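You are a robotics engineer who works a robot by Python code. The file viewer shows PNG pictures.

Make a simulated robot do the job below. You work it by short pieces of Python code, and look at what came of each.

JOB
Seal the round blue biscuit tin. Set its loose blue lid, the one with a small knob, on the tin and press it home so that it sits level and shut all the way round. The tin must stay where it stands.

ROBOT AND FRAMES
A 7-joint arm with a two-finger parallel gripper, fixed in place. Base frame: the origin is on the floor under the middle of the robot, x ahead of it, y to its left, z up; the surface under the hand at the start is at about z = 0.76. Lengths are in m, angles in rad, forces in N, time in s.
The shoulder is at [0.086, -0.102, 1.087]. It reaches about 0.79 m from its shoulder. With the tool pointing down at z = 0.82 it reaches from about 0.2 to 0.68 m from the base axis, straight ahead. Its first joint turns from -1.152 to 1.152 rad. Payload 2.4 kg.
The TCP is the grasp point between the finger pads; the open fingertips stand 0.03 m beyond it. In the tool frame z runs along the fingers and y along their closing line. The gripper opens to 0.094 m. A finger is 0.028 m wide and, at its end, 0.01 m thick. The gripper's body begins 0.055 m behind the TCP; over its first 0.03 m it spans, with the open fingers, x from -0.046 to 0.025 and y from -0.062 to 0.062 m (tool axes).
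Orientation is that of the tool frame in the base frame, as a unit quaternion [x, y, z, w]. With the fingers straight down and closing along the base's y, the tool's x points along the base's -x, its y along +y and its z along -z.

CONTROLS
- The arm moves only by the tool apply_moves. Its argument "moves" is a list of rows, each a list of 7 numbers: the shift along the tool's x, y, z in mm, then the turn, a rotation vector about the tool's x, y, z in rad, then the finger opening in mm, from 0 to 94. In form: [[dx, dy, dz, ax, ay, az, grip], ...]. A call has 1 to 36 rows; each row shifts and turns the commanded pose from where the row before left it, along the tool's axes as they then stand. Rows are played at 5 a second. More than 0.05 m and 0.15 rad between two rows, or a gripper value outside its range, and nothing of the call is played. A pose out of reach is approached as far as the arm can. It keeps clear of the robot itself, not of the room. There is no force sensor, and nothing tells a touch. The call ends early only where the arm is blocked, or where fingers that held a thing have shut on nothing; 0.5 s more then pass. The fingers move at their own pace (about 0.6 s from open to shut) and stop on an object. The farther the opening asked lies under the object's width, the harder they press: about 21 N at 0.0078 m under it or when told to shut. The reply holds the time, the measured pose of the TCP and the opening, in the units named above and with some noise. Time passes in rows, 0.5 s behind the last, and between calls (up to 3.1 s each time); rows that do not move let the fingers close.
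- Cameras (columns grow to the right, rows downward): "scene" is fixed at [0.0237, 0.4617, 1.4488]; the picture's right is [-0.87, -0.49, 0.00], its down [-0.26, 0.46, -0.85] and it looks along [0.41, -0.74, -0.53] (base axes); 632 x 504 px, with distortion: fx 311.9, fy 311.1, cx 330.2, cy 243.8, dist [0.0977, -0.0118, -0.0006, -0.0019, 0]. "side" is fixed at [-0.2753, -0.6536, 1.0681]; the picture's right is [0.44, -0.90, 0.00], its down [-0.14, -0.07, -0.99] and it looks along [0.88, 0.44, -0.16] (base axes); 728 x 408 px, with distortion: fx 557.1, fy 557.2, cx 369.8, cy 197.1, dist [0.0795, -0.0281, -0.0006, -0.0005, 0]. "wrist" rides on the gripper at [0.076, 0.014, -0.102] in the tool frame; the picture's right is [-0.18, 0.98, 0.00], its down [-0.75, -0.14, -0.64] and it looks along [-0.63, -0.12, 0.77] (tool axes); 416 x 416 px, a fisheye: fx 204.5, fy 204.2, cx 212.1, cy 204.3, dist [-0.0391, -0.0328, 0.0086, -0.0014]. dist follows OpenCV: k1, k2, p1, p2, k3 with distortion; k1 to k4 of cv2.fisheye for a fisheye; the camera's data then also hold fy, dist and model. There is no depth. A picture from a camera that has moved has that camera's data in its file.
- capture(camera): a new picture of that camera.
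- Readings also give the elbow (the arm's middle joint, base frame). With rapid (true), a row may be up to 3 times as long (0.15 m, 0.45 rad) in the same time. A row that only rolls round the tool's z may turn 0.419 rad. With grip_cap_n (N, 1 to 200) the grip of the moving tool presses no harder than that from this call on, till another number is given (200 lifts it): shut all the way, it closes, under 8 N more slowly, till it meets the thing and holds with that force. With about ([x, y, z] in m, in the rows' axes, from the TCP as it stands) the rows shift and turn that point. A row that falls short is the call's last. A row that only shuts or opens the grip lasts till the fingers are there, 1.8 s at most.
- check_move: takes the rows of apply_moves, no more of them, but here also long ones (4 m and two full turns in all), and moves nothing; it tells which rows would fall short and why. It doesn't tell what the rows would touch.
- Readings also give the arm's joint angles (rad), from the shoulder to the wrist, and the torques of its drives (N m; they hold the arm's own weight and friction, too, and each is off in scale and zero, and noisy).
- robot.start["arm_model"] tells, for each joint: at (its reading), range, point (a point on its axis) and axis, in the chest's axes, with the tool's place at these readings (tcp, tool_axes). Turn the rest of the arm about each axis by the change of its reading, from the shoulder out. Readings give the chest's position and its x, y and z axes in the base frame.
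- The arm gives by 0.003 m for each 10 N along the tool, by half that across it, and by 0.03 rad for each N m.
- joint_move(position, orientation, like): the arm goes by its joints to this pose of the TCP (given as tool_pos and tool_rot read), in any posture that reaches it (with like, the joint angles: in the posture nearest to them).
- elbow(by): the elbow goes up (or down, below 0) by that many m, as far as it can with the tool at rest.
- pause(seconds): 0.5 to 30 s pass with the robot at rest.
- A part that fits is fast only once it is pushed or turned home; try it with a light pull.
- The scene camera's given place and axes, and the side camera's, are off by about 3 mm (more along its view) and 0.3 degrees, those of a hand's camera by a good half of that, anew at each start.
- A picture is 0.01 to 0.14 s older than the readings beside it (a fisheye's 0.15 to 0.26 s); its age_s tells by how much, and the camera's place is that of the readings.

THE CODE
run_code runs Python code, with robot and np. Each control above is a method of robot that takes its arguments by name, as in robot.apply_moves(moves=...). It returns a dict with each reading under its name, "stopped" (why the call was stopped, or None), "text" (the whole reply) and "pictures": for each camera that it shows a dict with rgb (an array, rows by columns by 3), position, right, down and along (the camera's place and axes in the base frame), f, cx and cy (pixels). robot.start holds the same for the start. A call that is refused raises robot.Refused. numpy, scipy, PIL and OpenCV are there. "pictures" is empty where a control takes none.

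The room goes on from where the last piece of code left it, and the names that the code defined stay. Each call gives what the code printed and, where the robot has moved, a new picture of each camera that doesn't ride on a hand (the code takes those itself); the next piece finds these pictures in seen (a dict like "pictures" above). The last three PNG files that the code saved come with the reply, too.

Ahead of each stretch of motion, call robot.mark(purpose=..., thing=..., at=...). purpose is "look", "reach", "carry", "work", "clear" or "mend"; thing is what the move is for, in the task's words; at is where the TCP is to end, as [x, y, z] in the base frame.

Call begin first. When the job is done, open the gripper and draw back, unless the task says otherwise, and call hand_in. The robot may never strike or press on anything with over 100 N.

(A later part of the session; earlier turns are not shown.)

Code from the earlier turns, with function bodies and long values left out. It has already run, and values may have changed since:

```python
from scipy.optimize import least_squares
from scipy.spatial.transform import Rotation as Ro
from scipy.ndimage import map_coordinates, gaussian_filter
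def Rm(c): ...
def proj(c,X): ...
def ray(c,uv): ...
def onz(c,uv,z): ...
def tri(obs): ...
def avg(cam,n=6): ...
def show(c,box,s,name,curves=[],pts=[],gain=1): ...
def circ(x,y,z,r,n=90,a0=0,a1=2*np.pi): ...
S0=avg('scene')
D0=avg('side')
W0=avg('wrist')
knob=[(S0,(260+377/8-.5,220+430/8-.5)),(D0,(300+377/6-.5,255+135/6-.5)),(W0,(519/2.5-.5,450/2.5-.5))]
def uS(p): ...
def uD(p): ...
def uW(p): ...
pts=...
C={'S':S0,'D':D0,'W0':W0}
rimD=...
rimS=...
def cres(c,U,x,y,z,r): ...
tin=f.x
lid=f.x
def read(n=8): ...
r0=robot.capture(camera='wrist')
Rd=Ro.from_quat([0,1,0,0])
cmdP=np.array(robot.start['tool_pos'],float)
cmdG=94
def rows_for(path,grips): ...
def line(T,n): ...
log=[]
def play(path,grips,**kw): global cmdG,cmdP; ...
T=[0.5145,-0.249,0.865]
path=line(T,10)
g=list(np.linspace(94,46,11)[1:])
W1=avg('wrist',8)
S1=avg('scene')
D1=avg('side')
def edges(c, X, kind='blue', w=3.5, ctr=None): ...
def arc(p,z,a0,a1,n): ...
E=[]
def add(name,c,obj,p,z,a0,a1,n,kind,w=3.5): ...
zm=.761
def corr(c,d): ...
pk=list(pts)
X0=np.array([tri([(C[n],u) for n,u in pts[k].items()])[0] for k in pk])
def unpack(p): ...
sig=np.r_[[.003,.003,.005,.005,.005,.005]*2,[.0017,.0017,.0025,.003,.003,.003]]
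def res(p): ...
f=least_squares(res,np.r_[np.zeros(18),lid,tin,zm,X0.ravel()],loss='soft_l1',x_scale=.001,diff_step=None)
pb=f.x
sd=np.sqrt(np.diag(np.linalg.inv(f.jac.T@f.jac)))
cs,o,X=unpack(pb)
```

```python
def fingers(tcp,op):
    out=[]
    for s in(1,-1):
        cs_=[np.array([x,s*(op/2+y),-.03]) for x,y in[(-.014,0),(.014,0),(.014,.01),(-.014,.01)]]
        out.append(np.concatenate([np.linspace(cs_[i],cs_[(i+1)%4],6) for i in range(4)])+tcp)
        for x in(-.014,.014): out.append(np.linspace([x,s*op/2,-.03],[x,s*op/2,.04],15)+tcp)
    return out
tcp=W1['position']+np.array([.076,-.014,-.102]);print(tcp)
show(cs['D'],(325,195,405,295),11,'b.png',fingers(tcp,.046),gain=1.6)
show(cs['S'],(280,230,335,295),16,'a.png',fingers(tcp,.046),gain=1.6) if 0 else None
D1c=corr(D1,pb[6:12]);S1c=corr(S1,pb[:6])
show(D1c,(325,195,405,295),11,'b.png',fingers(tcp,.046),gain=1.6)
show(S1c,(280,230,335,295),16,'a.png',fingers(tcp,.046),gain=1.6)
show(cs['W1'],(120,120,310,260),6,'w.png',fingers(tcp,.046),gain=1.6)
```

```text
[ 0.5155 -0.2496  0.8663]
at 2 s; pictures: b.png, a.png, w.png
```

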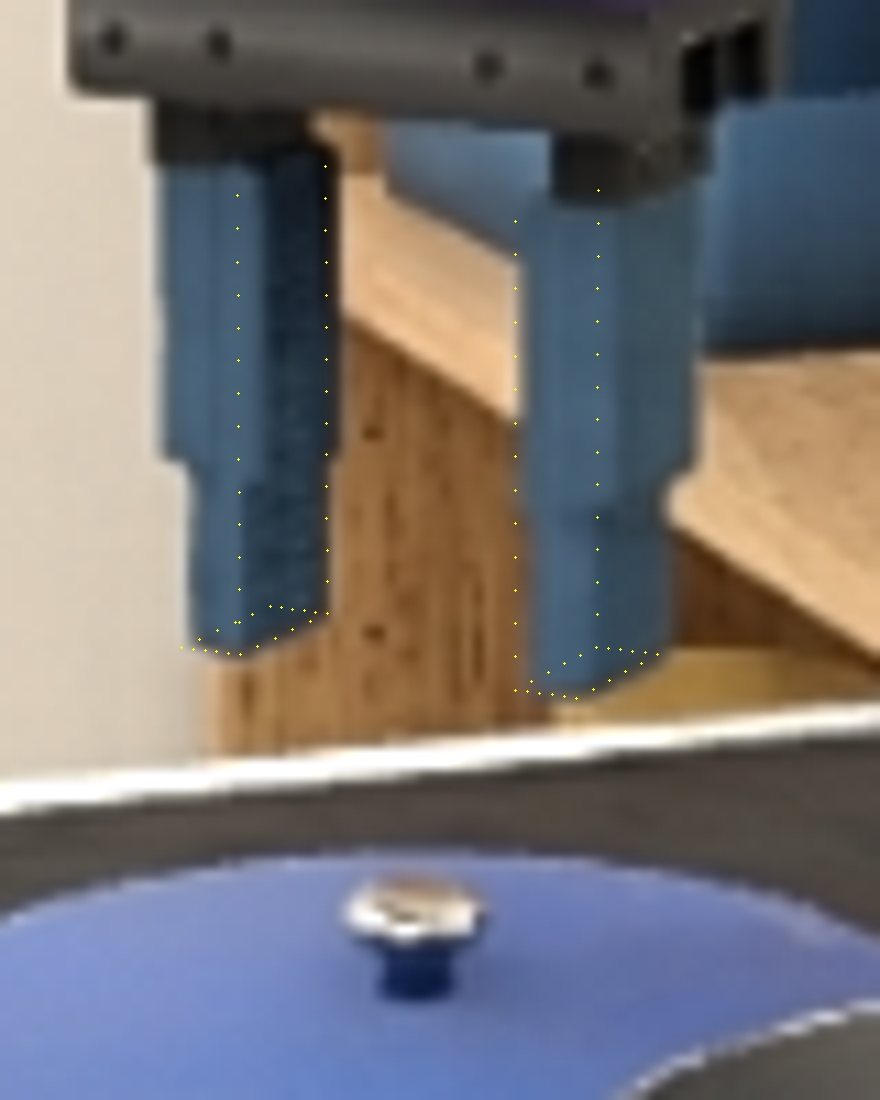

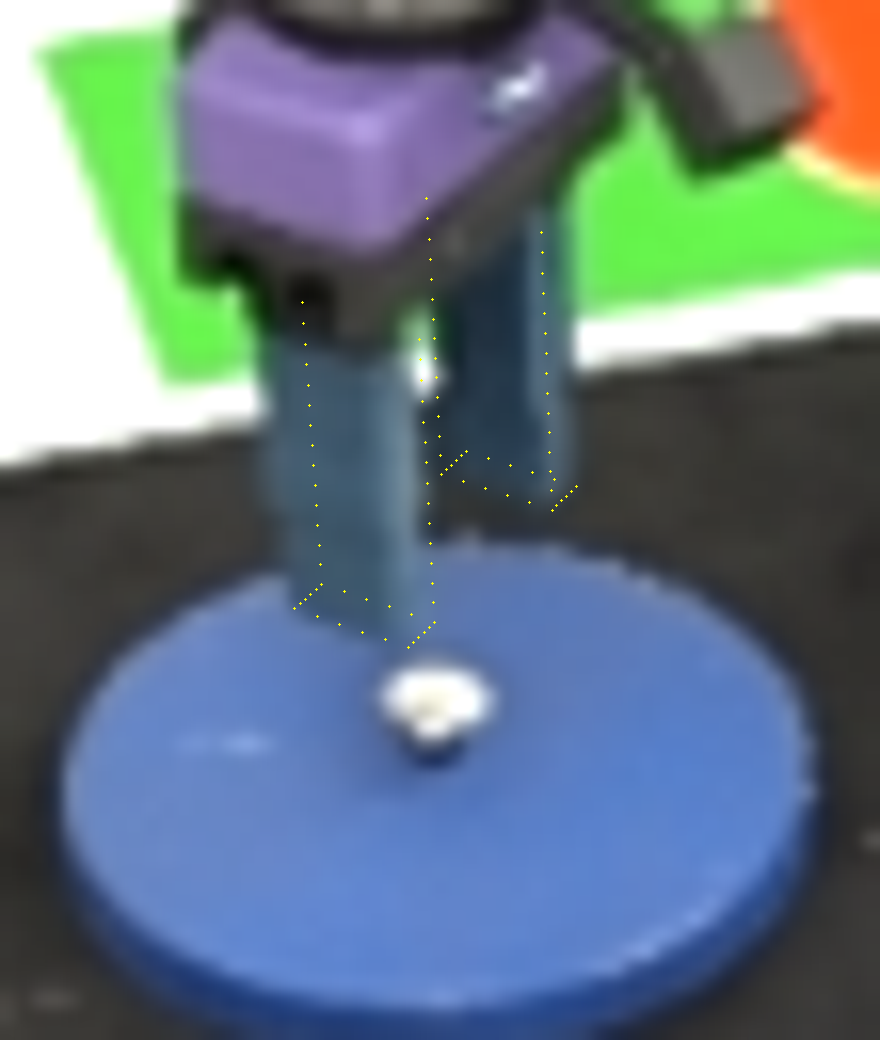

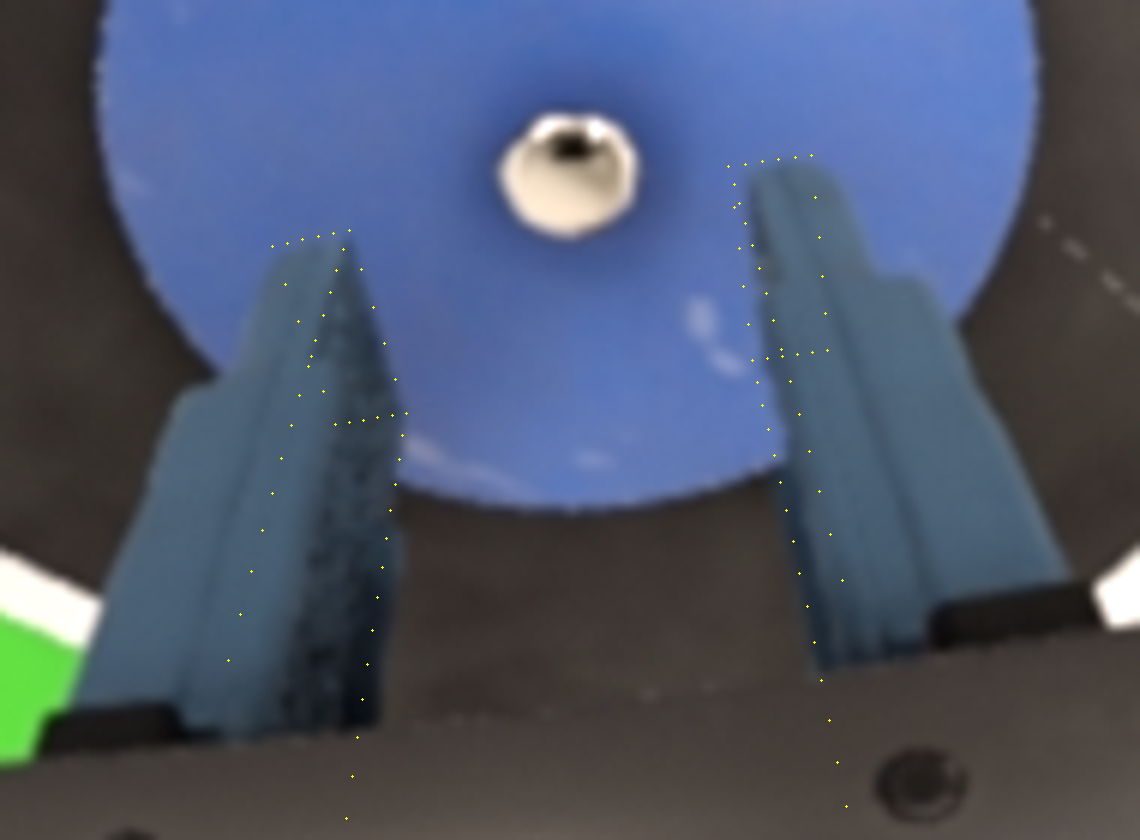

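```python
T=cmdP+np.array([.0015,.0015,-.0533])
robot.mark(purpose='reach',thing='knob of the blue lid',at=[float(v) for v in T])
path=line(T,5)
r=play(path+[T,T],[46]*5+[0,0])
W2=avg('wrist');S2=avg('scene');D2=avg('side')
def tcpof(W):
    # tool frame from camera frame
    Rt=Rm(W).T@Rm(W0)@Rd.as_matrix()
    return W['position']-Rt@np.array([.076,.014,-.102]),Ro.from_matrix(Rt@Rd.as_matrix().T).as_rotvec()
print(tcpof(W2))
show(corr(W2,pb[12:18]),(60,20,360,280),4,'w.png',[circ(*o['lt'])])
show(corr(D2,pb[6:12]),(305,225,420,320),10,'b.png',[circ(*o['lt'])],gain=1.5)
```

```text
cmd [ 0.516  -0.2475  0.8117]
clock: 4.9
tool_pos: [0.5184, -0.2471, 0.814]
tool_rot: [0.0, 1.0, -0.001, 0.002]
opening: 0.0194
joint angles: [0.698, -0.328, 1.129, 1.424, 0.0, 0.585, -0.37]
joint torques: [0.32, 0.23, -11.43, -0.8, -0.01, 0.19, 0.14]
elbow: [0.3595, -0.1837, 1.2171]
joints allow a turn about the tool's z of: [3.491, -2.618]
chest position: [-0.0004, -0.0, 1.1207]
chest axes: [[1.0, 0.0, 0.0], [0.0, 1.0, 0.0], [0.0, 0.0, 1.0]]
(array([ 0.5192, -0.2478,  0.8134]), array([-0.0023, -0.0035,  0.0004]))
at 5 s; pictures: scene, side, w.png, b.png
```

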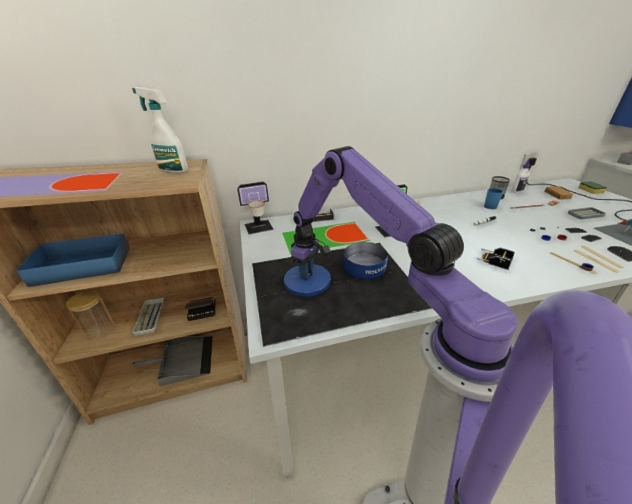

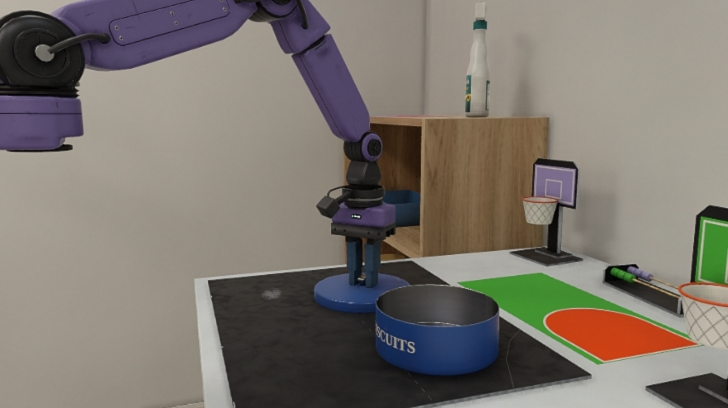

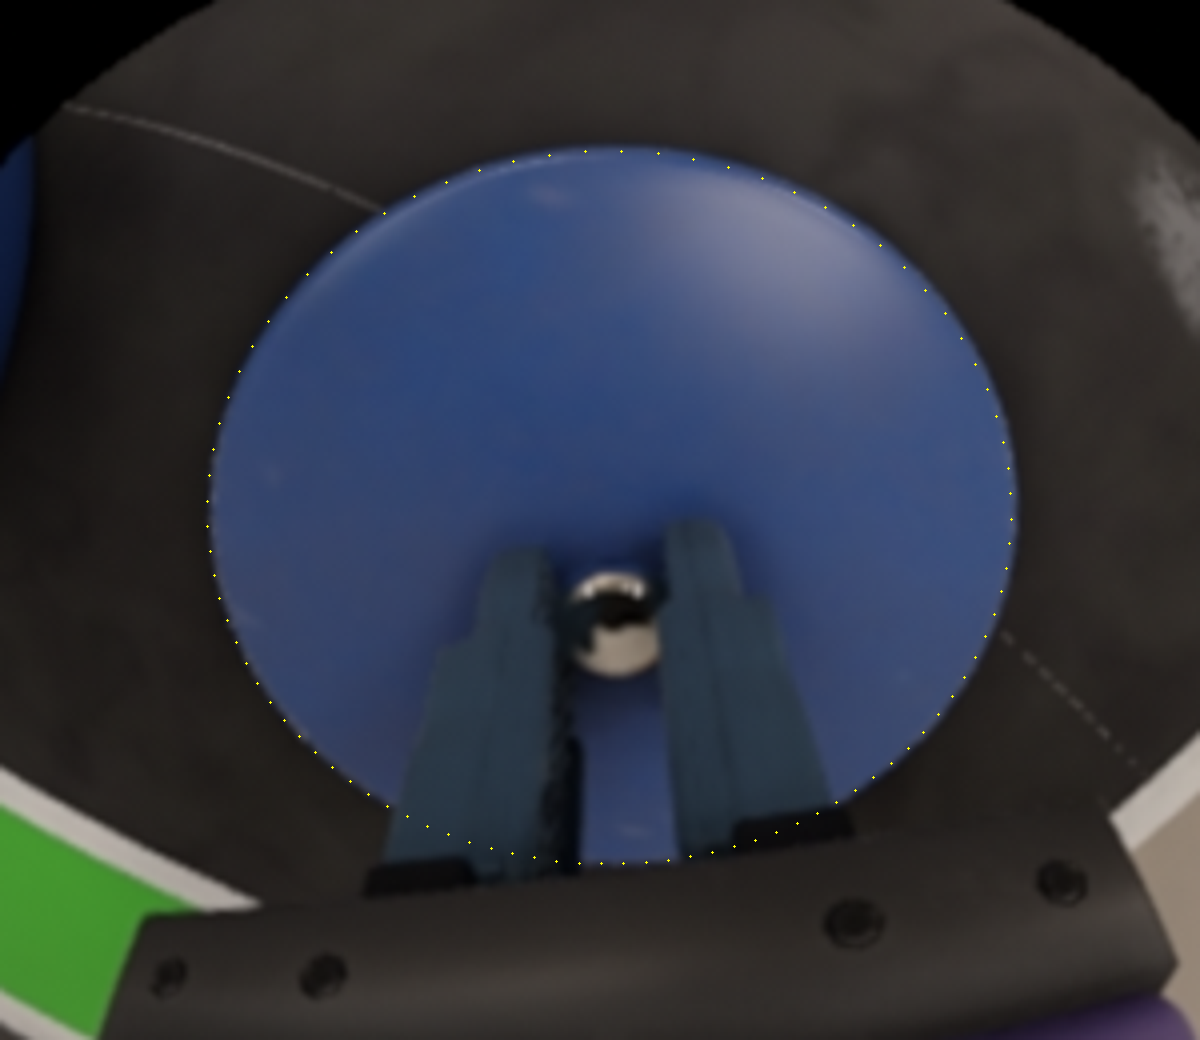

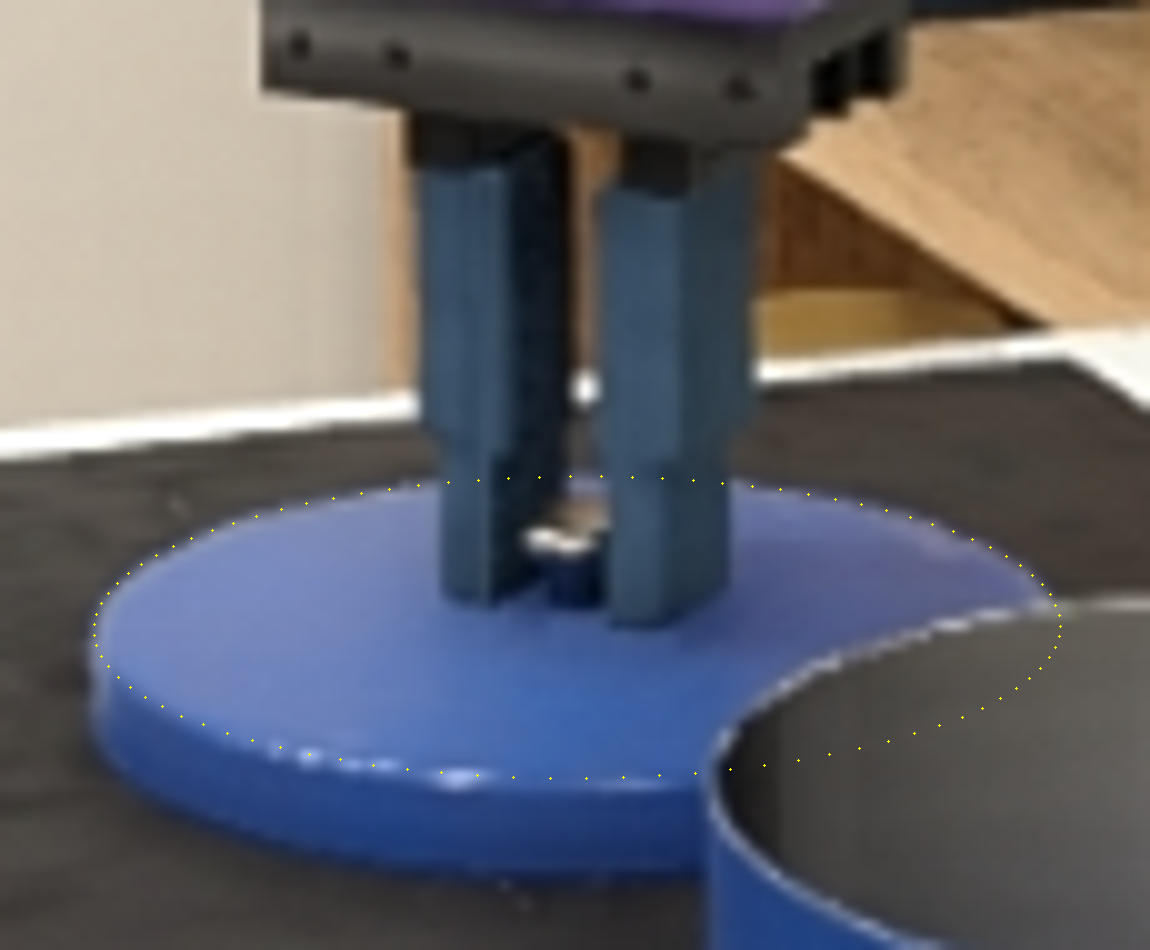

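```python
P0=cmdP.copy(); dxy=np.array(o['tr'][:2])-np.array(o['lt'][:2])
sx=[0,0,.02,.09,.22,.39,.57,.74,.88,.96,1,1,1]
dz=[.008,.028,.056,.080,.094,.100,.101,.100,.097,.092,.085,.079,.076]
path=[P0+np.r_[dxy*a,b] for a,b in zip(sx,dz)]
robot.mark(purpose='carry',thing='blue lid onto the biscuit tin',at=[float(path[-1][0]),float(path[-1][1]),0.865])
r=play(path,[0]*len(path))
W3=avg('wrist');S3=avg('scene',10);D3=avg('side',10)
print(tcpof(W3))
lt=np.array(o['lt'])+np.r_[dxy,.075,0]; lb=np.array(o['lb'])+np.r_[dxy,.075,0]
cv_=[circ(*lt),circ(*lb),circ(*o['tr']),circ(*o['tb'])]
show(corr(W3,pb[12:18]),(60,20,360,280),4,'w.png',cv_)
show(corr(D3,pb[6:12]),(360,235,515,385),8,'b.png',cv_,gain=1.5)
show(corr(S3,pb[:6]),(335,222,400,287),16,'a.png',cv_,gain=1.5)
```

```text
cmd [ 0.3761 -0.4265  0.8877]
clock: 7.9
tool_pos: [0.3765, -0.4275, 0.8867]
tool_rot: [0.0, 1.0, -0.001, 0.0]
opening: 0.0194
joint angles: [0.984, -0.18, 0.916, 1.541, 0.0, 0.682, -0.805]
joint torques: [0.35, 0.1, -15.01, -2.46, 0.05, 0.03, 0.03]
elbow: [0.2451, -0.2909, 1.2758]
joints allow a turn about the tool's z of: [4.014, -2.269]
chest position: [-0.0004, -0.0, 1.1207]
chest axes: [[1.0, 0.0, 0.0], [0.0, 1.0, 0.0], [0.0, 0.0, 1.0]]
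(array([ 0.3771, -0.428 ,  0.8873]), array([-0.0014, -0.0019, -0.0005]))
at 8 s; pictures: scene, side, w.png, b.png, a.png
```

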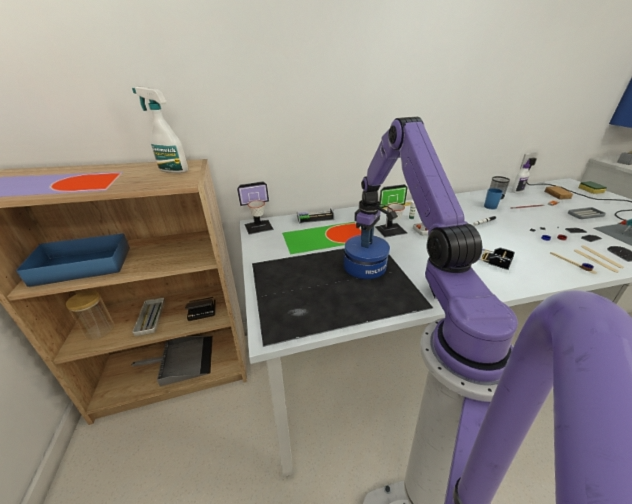

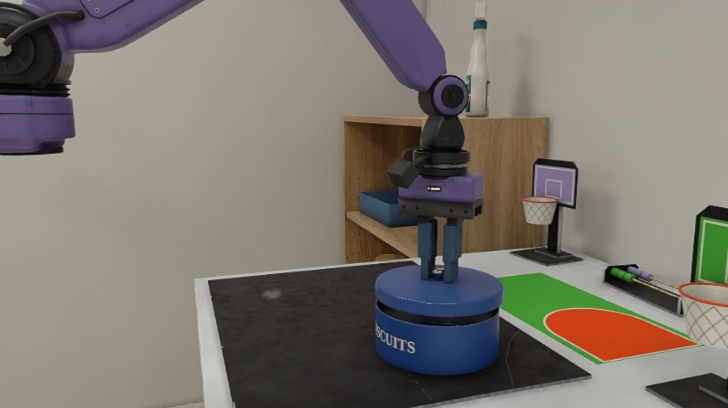

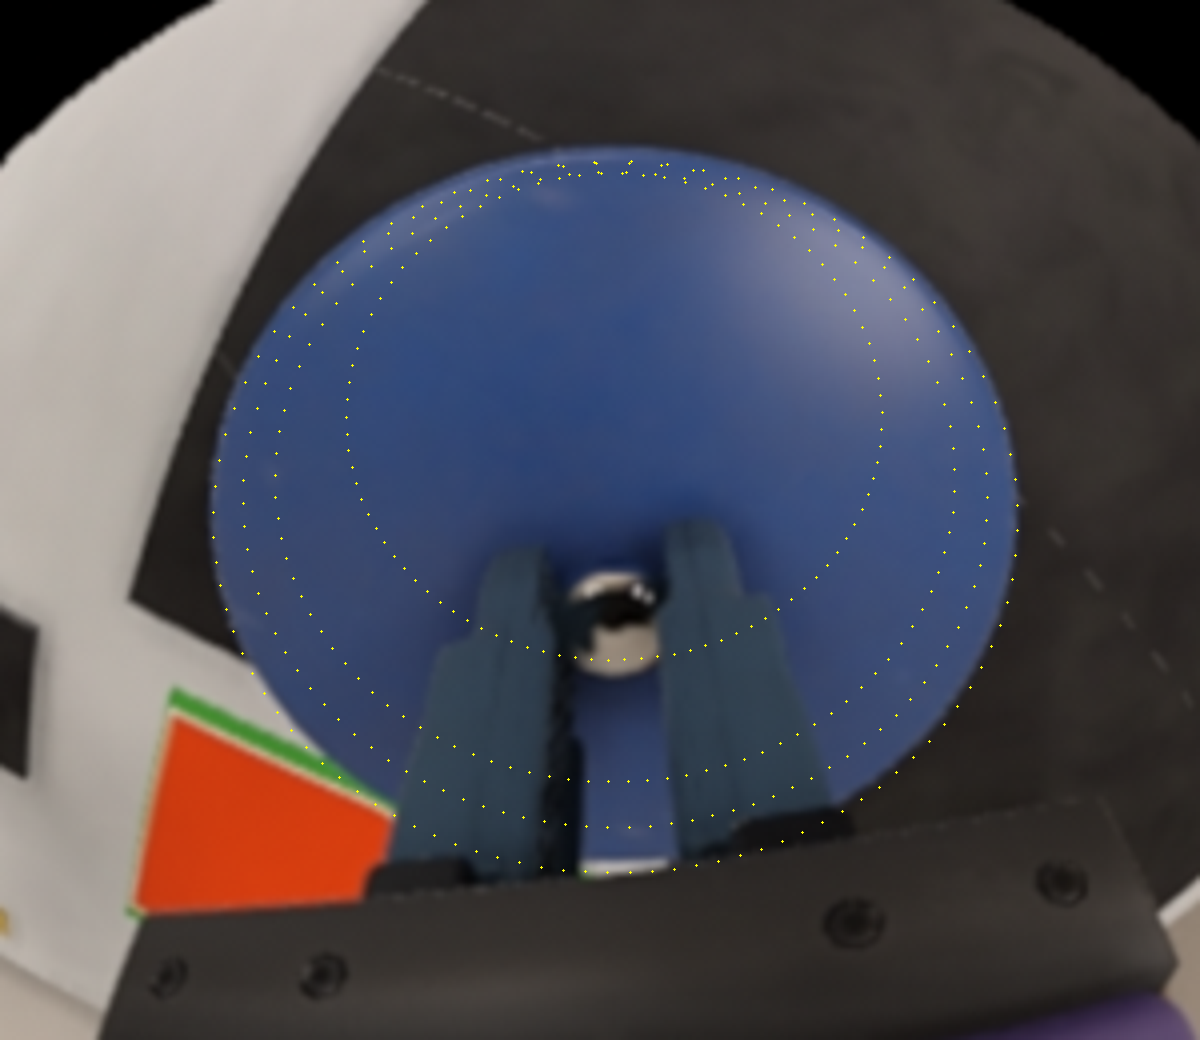

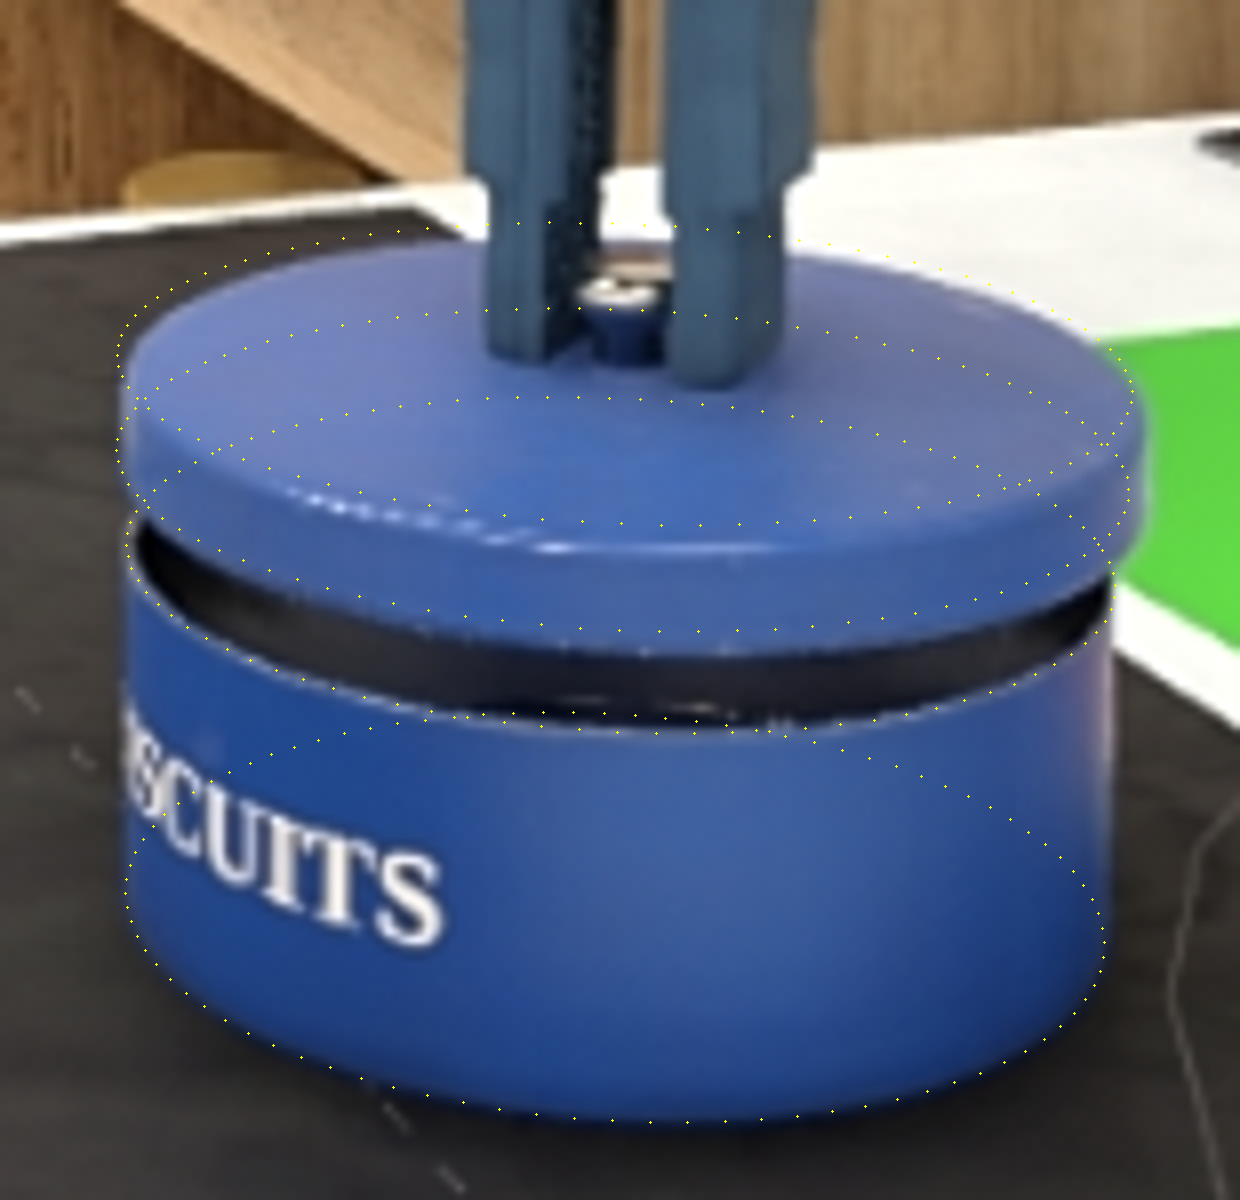

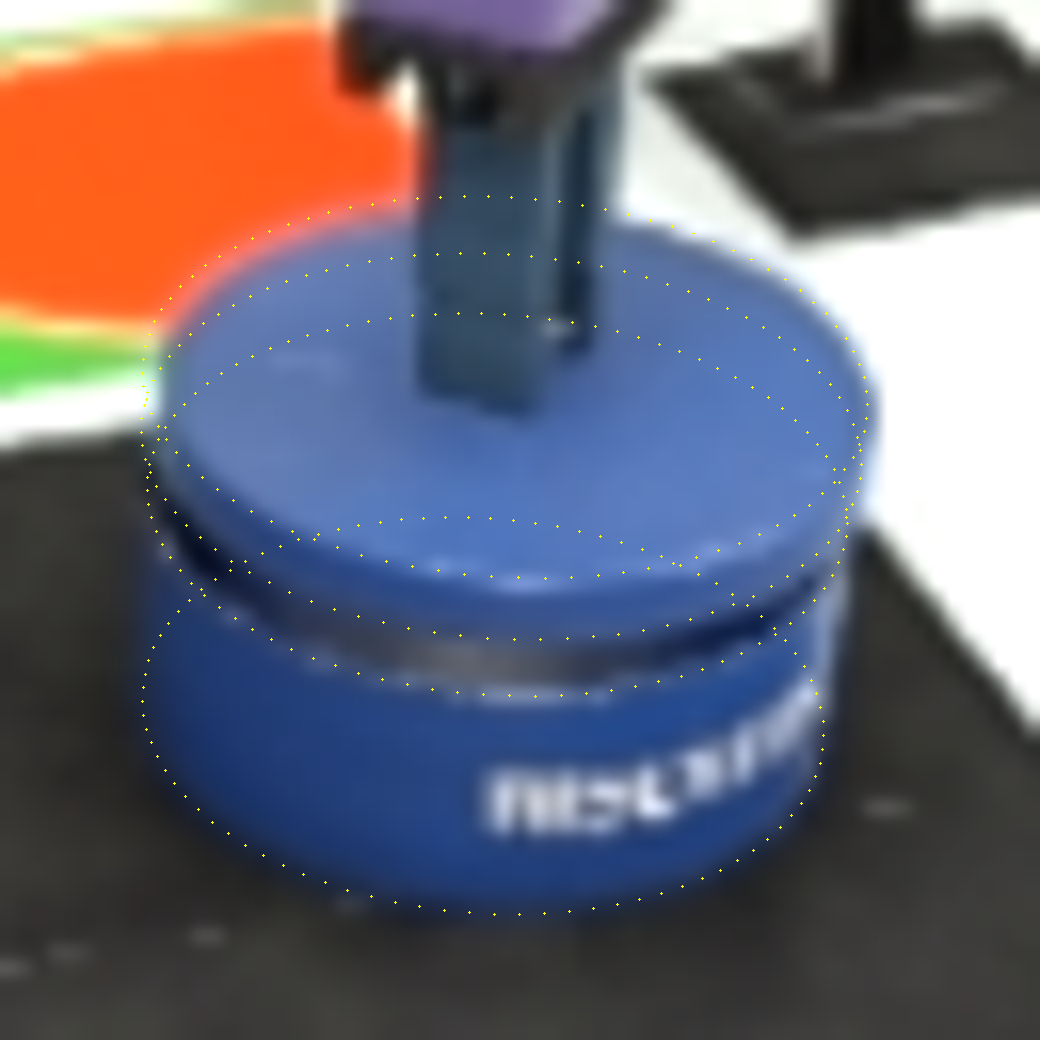

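```python
def tcirc(p,dz,r,a):
    R=Ro.from_rotvec([p[3],p[4],0]); return np.array(p[:3])+R.apply(np.c_[r*np.cos(a),r*np.sin(a),np.full(len(a),dz)])
A360=np.linspace(0,2*np.pi,720,endpoint=False)
def gres(c,U,X):
    Q=proj(c,X); T=np.roll(Q,-1,0)-np.roll(Q,1,0); N=np.c_[T[:,1],-T[:,0]]; N/=np.linalg.norm(N,axis=1)[:,None]
    i=np.argmin(((U[:,None]-Q[None])**2).sum(2),1); return ((U-Q[i])*N[i]).sum(1)
Dc=corr(D3,pb[6:12]);Sc=corr(S3,pb[:6])
p0=np.array([.3752,-.4285,.8523,0,0]); H=.0158
EE=[]
def add2(c,dz,a0,a1,n,kind,w=2.5):
    U=edges(c,tcirc(p0,dz,.0808,np.radians(np.linspace(a0,a1,n))),kind,w,p0[:3]+[0,0,dz]);EE.append((c,dz,U))
add2(Dc,0,-68,-5,20,'all');add2(Dc,0,45,108,20,'all');add2(Dc,-H,130,265,40,'b')
add2(Sc,0,-160,-95,16,'all');add2(Sc,0,-45,15,16,'all');add2(Sc,-H,50,175,26,'blue',1.8)
def rr(p,tilt=True):
    q=np.r_[p[:3],p[3:5]*tilt]
    return np.concatenate([gres(c,U,tcirc(q,-p[6] if dz else 0,p[5],A360)) for c,dz,U in EE]+[[(p[6]-H)/.001]])
for tl in(True,False):
    f=least_squares(lambda p:rr(p,tl),np.r_[p0,.0808,H],loss='soft_l1',f_scale=.3,x_scale=.001);print(f.x,f.fun.std())
print('tin',o['tr'])
def sil(c,x,y,r,zs,kind='all'):
    # silhouette azimuths -> lateral offset and radius
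    v=np.array([x,y])-c['position'][:2]; L=np.linalg.norm(v); az=np.arctan2(v[1],v[0]); out=[];UU=[]
    for s in(1,-1):
        a=az+s*(np.pi/2+np.arcsin(r/L)); X=np.c_[np.full(len(zs),x+r*np.cos(a)),np.full(len(zs),y+r*np.sin(a)),zs]
        U=edges(c,X,kind,2.5,[x,y,np.mean(zs)]); d=ray(c,U); out.append(np.median(np.arctan2(d[:,1],d[:,0]))-az);UU.append(U)
    return round((out[0]+out[1])/2*L*1000,2),round(np.sin((out[0]-out[1])/2)*L*1000,2)
tx,ty=o['tr'][:2]
print('side: tin',sil(cs['D'],tx,ty,.079,np.linspace(.805,.82,10)),sil(cs['D'],tx,ty,.079,np.linspace(.768,.778,10)),sil(Dc,tx,ty,.079,np.linspace(.805,.82,10)),'lid',sil(Dc,tx,ty,.0815,np.linspace(.839,.85,10)))
print('scene: tin',sil(cs['S'],tx,ty,.079,np.linspace(.77,.815,20)),sil(Sc,tx,ty,.079,np.linspace(.77,.815,20)),'lid',sil(Sc,tx,ty,.0815,np.linspace(.842,.851,10)))
show(Dc,(360,235,515,385),8,'b.png',pts=[U for c,d,U in EE if c is Dc],gain=1.2)
show(Sc,(335,222,400,287),16,'a.png',pts=[U for c,d,U in EE if c is Sc],gain=1.2)
```

```text
[ 0.3751 -0.4297  0.8532  0.0059 -0.007   0.0801  0.0158] 0.2237334826087349
[ 0.3749 -0.4297  0.8538 -0.0133  0.0113  0.0797  0.017 ] 0.2704521256309832
tin [ 0.3777 -0.4269  0.8234  0.0789]
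side: tin (np.float64(-0.02), np.float64(78.9)) (np.float64(-0.36), np.float64(79.24)) (np.float64(-0.02), np.float64(78.9)) lid (np.float64(-1.38), np.float64(81.2))
scene: tin (np.float64(0.15), np.float64(79.18)) (np.float64(-0.16), np.float64(78.91)) lid (np.float64(-3.12), np.float64(79.85))
at 8 s; pictures: b.png, a.png
```

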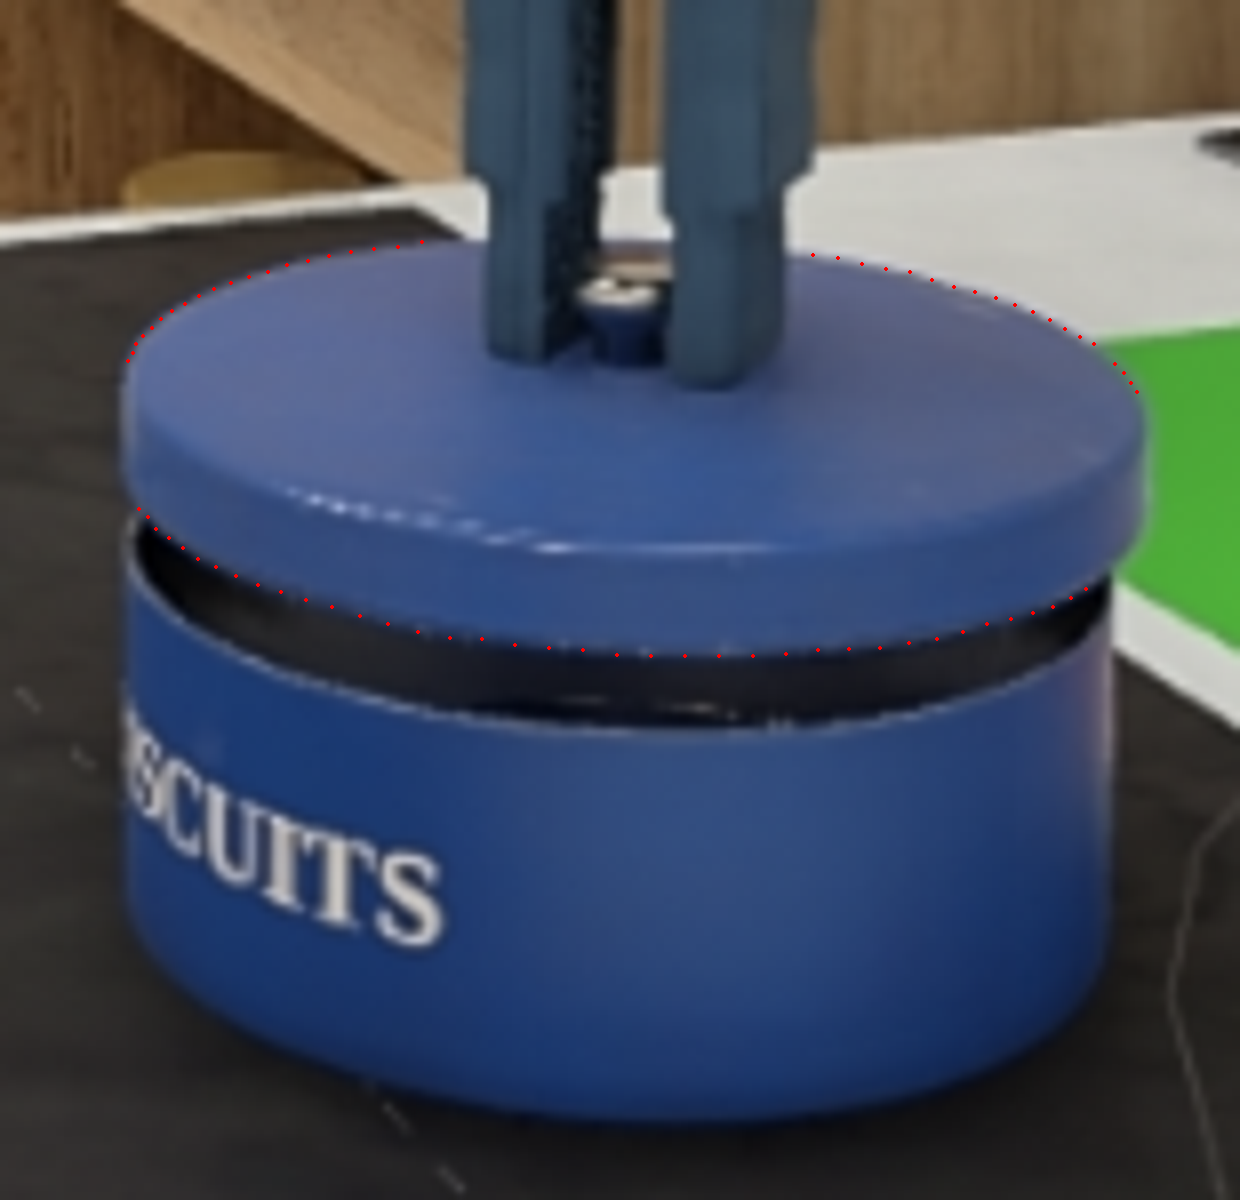

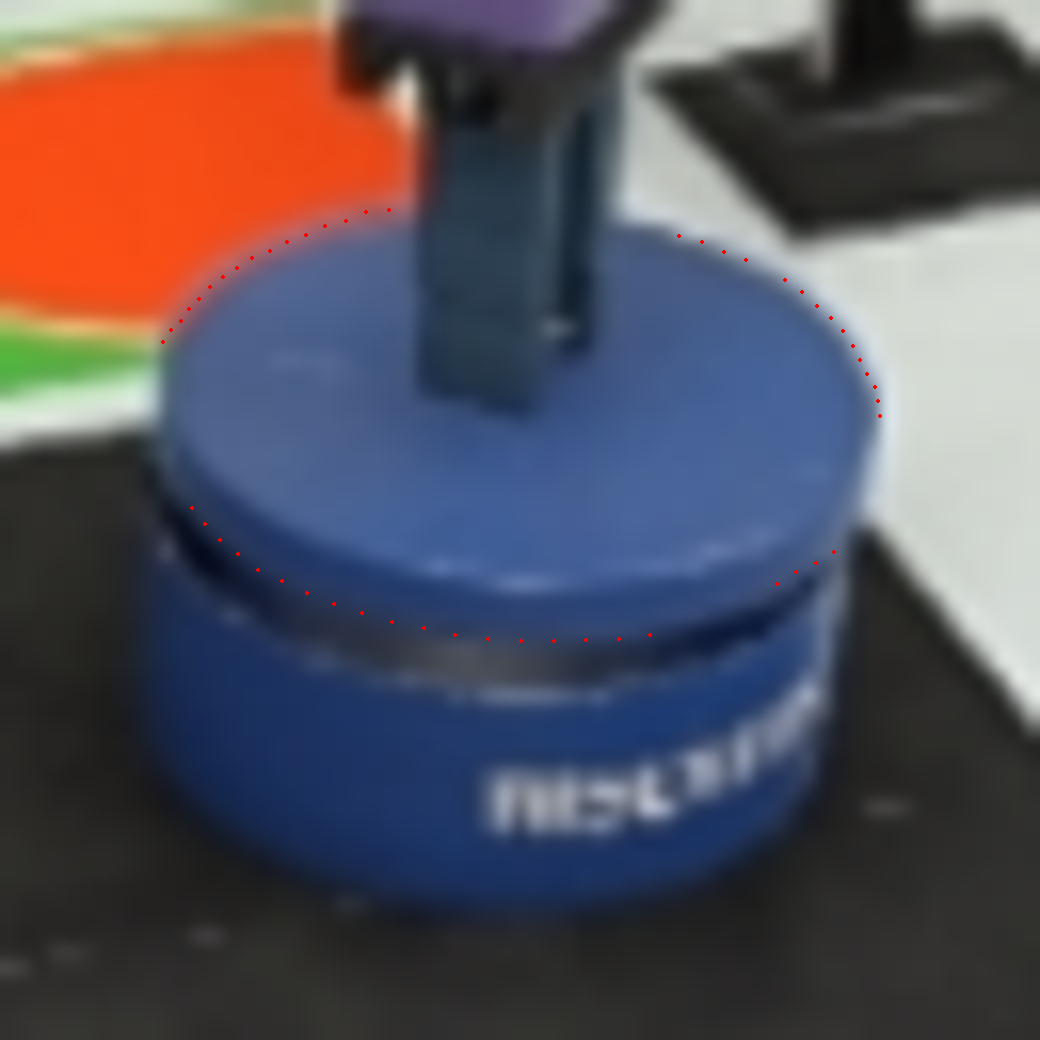

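```python
T=cmdP+np.array([.0023,.0024,-.0115])
robot.mark(purpose='carry',thing='blue lid onto the biscuit tin',at=[float(v) for v in T])
r=play(line(T,3),[0]*3)
def measure(z0,pic=True):
    global p0,EE,Dc,Sc,Wc
    Dc=corr(avg('side',8),pb[6:12]);Sc=corr(avg('scene',8),pb[:6]);Wr=avg('wrist',3);Wc=corr(Wr,pb[12:18])
    print('tcp',tcpof(Wr))
    p0=np.array([tx,ty,z0,0,0])
    for it in range(2):
        EE=[]
        add2(Dc,0,-68,-5,20,'all',3.5);add2(Dc,0,45,108,20,'all',3.5)
        add2(Sc,0,-160,-95,16,'all');add2(Sc,0,-45,15,16,'all')
        f=least_squares(lambda p:np.r_[rr(p),(p[5]-.0801)/.0005,p[3:5]/.05],np.r_[p0,.0801,H],loss='soft_l1',f_scale=.3,x_scale=.001);p0=f.x[:5]
    print('lid',f.x,f.fun.std()); z=p0[2]
    print('side: tin',sil(Dc,tx,ty,.079,np.linspace(.768,.778,10)),'lid',sil(Dc,tx,ty,.0815,np.linspace(z-.014,z-.003,10)))
    print('scene: tin',sil(Sc,tx,ty,.079,np.linspace(.77,.80,20)),'lid',sil(Sc,tx,ty,.0815,np.linspace(z-.011,z-.002,10)))
    if pic:
        show(Dc,(360,235,515,385),8,'b.png',gain=1.4);show(Sc,(335,222,400,287),16,'a.png',gain=1.3)
measure(.842)
```

```text
cmd [ 0.3784 -0.4241  0.8762]
clock: 8.8
tool_pos: [0.38, -0.4249, 0.8768]
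tool_rot: [0.0, 1.0, -0.001, 0.0]
opening: 0.0194
joint angles: [0.979, -0.18, 0.942, 1.538, 0.0, 0.661, -0.799]
joint torques: [0.17, 0.15, -14.95, -2.12, 0.02, -0.03, 0.04]
elbow: [0.2504, -0.2923, 1.2709]
joints allow a turn about the tool's z of: [4.014, -2.269]
chest position: [-0.0004, -0.0, 1.1207]
chest axes: [[1.0, 0.0, 0.0], [0.0, 1.0, 0.0], [0.0, 0.0, 1.0]]
tcp (array([ 0.3795, -0.4253,  0.876 ]), array([-0.0012, -0.0014, -0.0003]))
lid [ 0.3773 -0.4269  0.8423  0.0041 -0.0096  0.08    0.0158] 0.4335612365537608
side: tin (np.float64(-0.36), np.float64(79.24)) lid (np.float64(0.28), np.float64(80.97))
scene: tin (np.float64(0.12), np.float64(79.18)) lid (np.float64(0.27), np.float64(80.26))
at 9 s; pictures: scene, side, b.png, a.png
```

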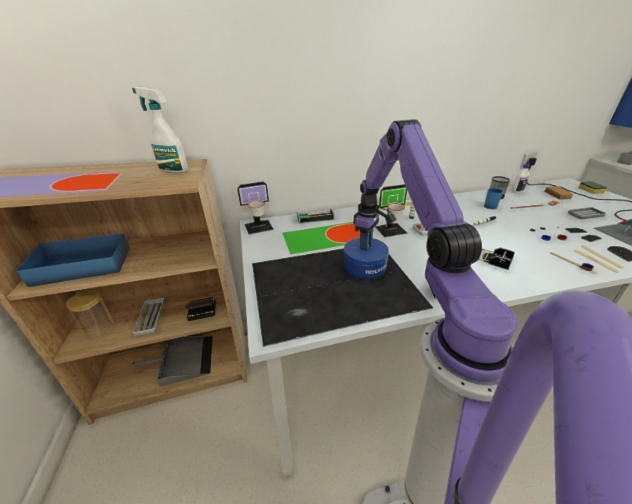

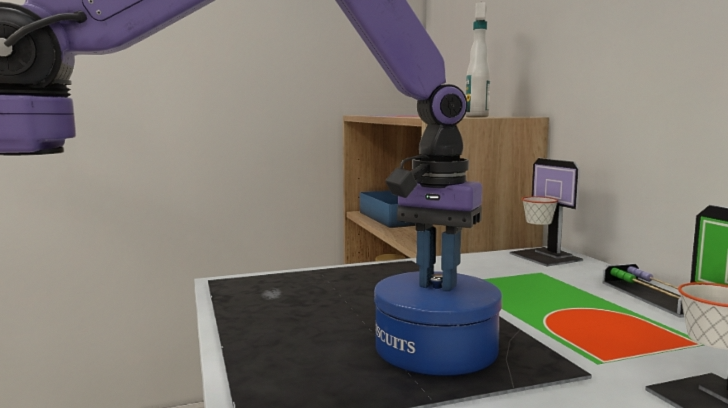

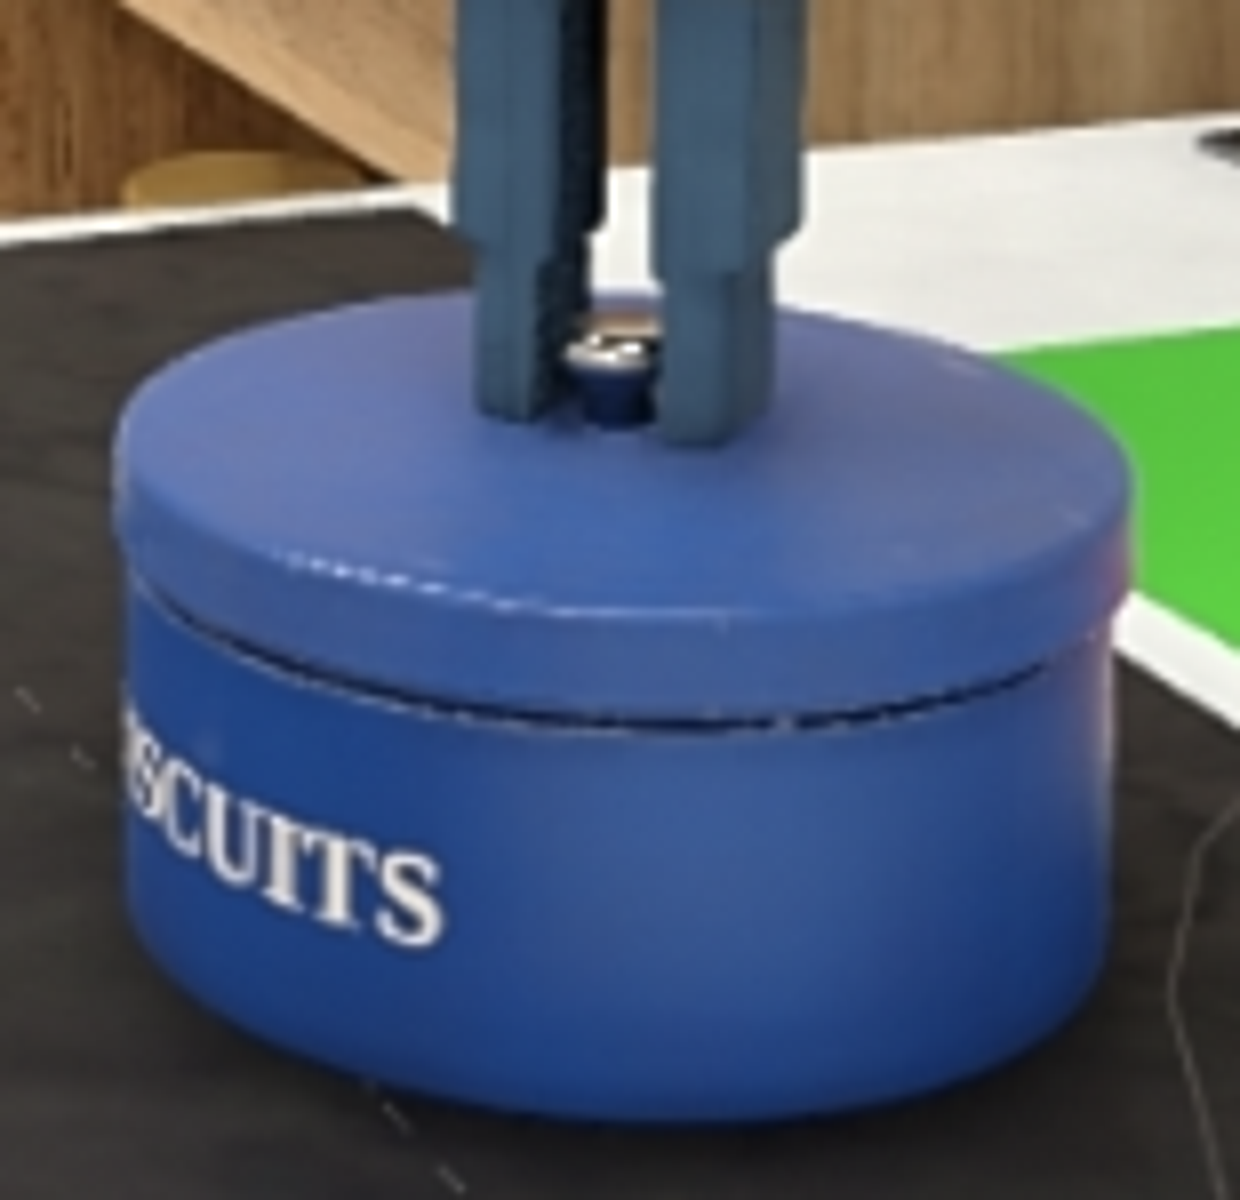

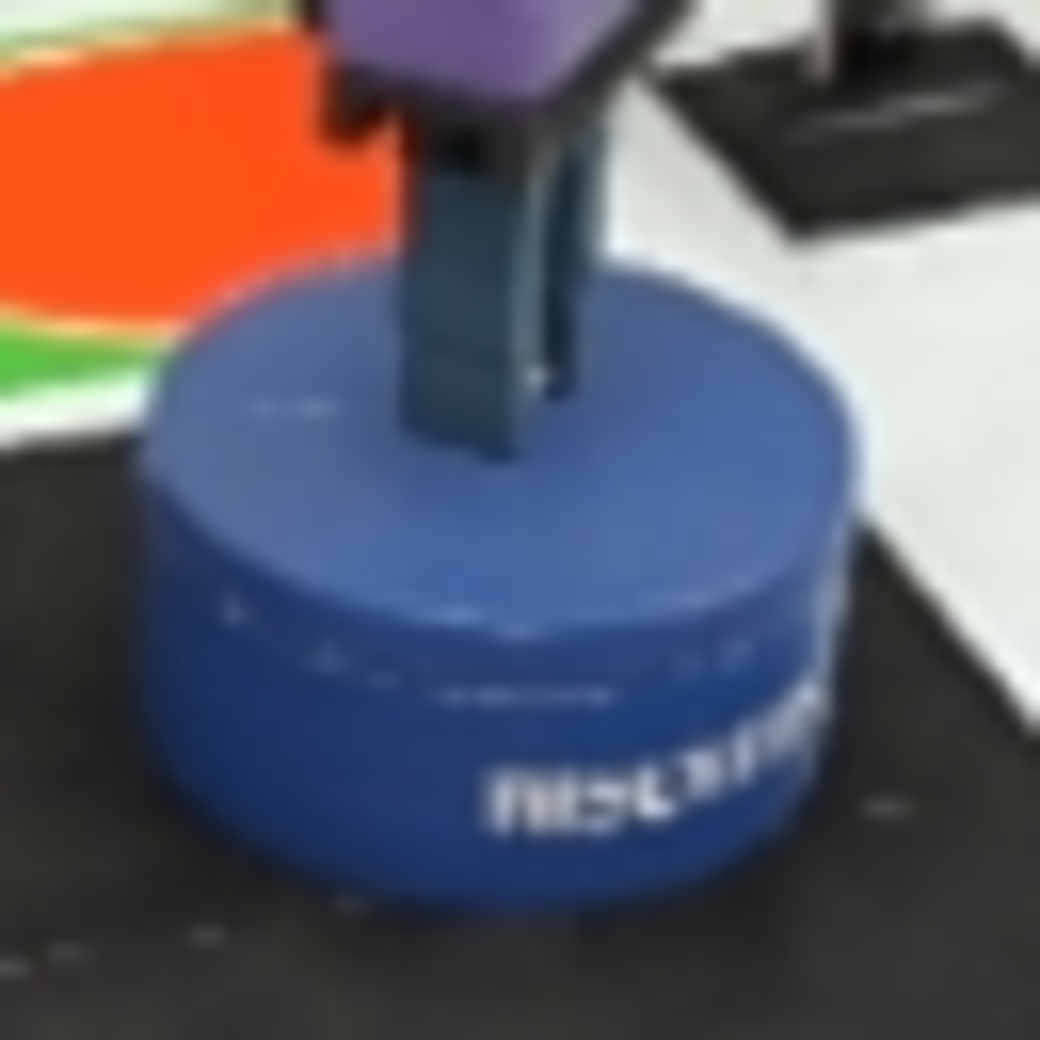

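```python
T=cmdP+np.array([0,-.0002,-.019])
robot.mark(purpose='work',thing='press the blue lid home on the tin',at=[float(T[0]),float(T[1]),0.859])
r=play([cmdP+(T-cmdP)*a for a in np.linspace(0,1,7)[1:]],[0]*6)
measure(r['tool_pos'][2]-.034)
```

```text
cmd [ 0.3784 -0.4243  0.8572]
clock: 10.1
tool_pos: [0.3807, -0.4244, 0.8602]
tool_rot: [0.0, 1.0, -0.001, 0.001]
opening: 0.0194
joint angles: [0.976, -0.176, 0.984, 1.525, 0.0, 0.632, -0.799]
joint torques: [-0.59, 0.25, -10.47, -2.1, -0.03, -0.3, 0.14]
elbow: [0.2541, -0.2935, 1.2623]
joints allow a turn about the tool's z of: [4.014, -2.269]
chest position: [-0.0005, 0.0001, 1.1207]
chest axes: [[1.0, 0.0, 0.0001], [0.0, 1.0, -0.0001], [-0.0001, 0.0001, 1.0]]
tcp (array([ 0.3793, -0.4247,  0.8604]), array([-0.003 , -0.001 , -0.0012]))
lid [ 0.3776 -0.4267  0.8261  0.0065 -0.0116  0.0801  0.0158] 0.5873082149732961
side: tin (np.float64(-0.43), np.float64(79.24)) lid (np.float64(0.22), np.float64(81.16))
scene: tin (np.float64(-0.15), np.float64(79.18)) lid (np.float64(-2.33), np.float64(84.76))
at 10 s; pictures: scene, side, b.png, a.png
```

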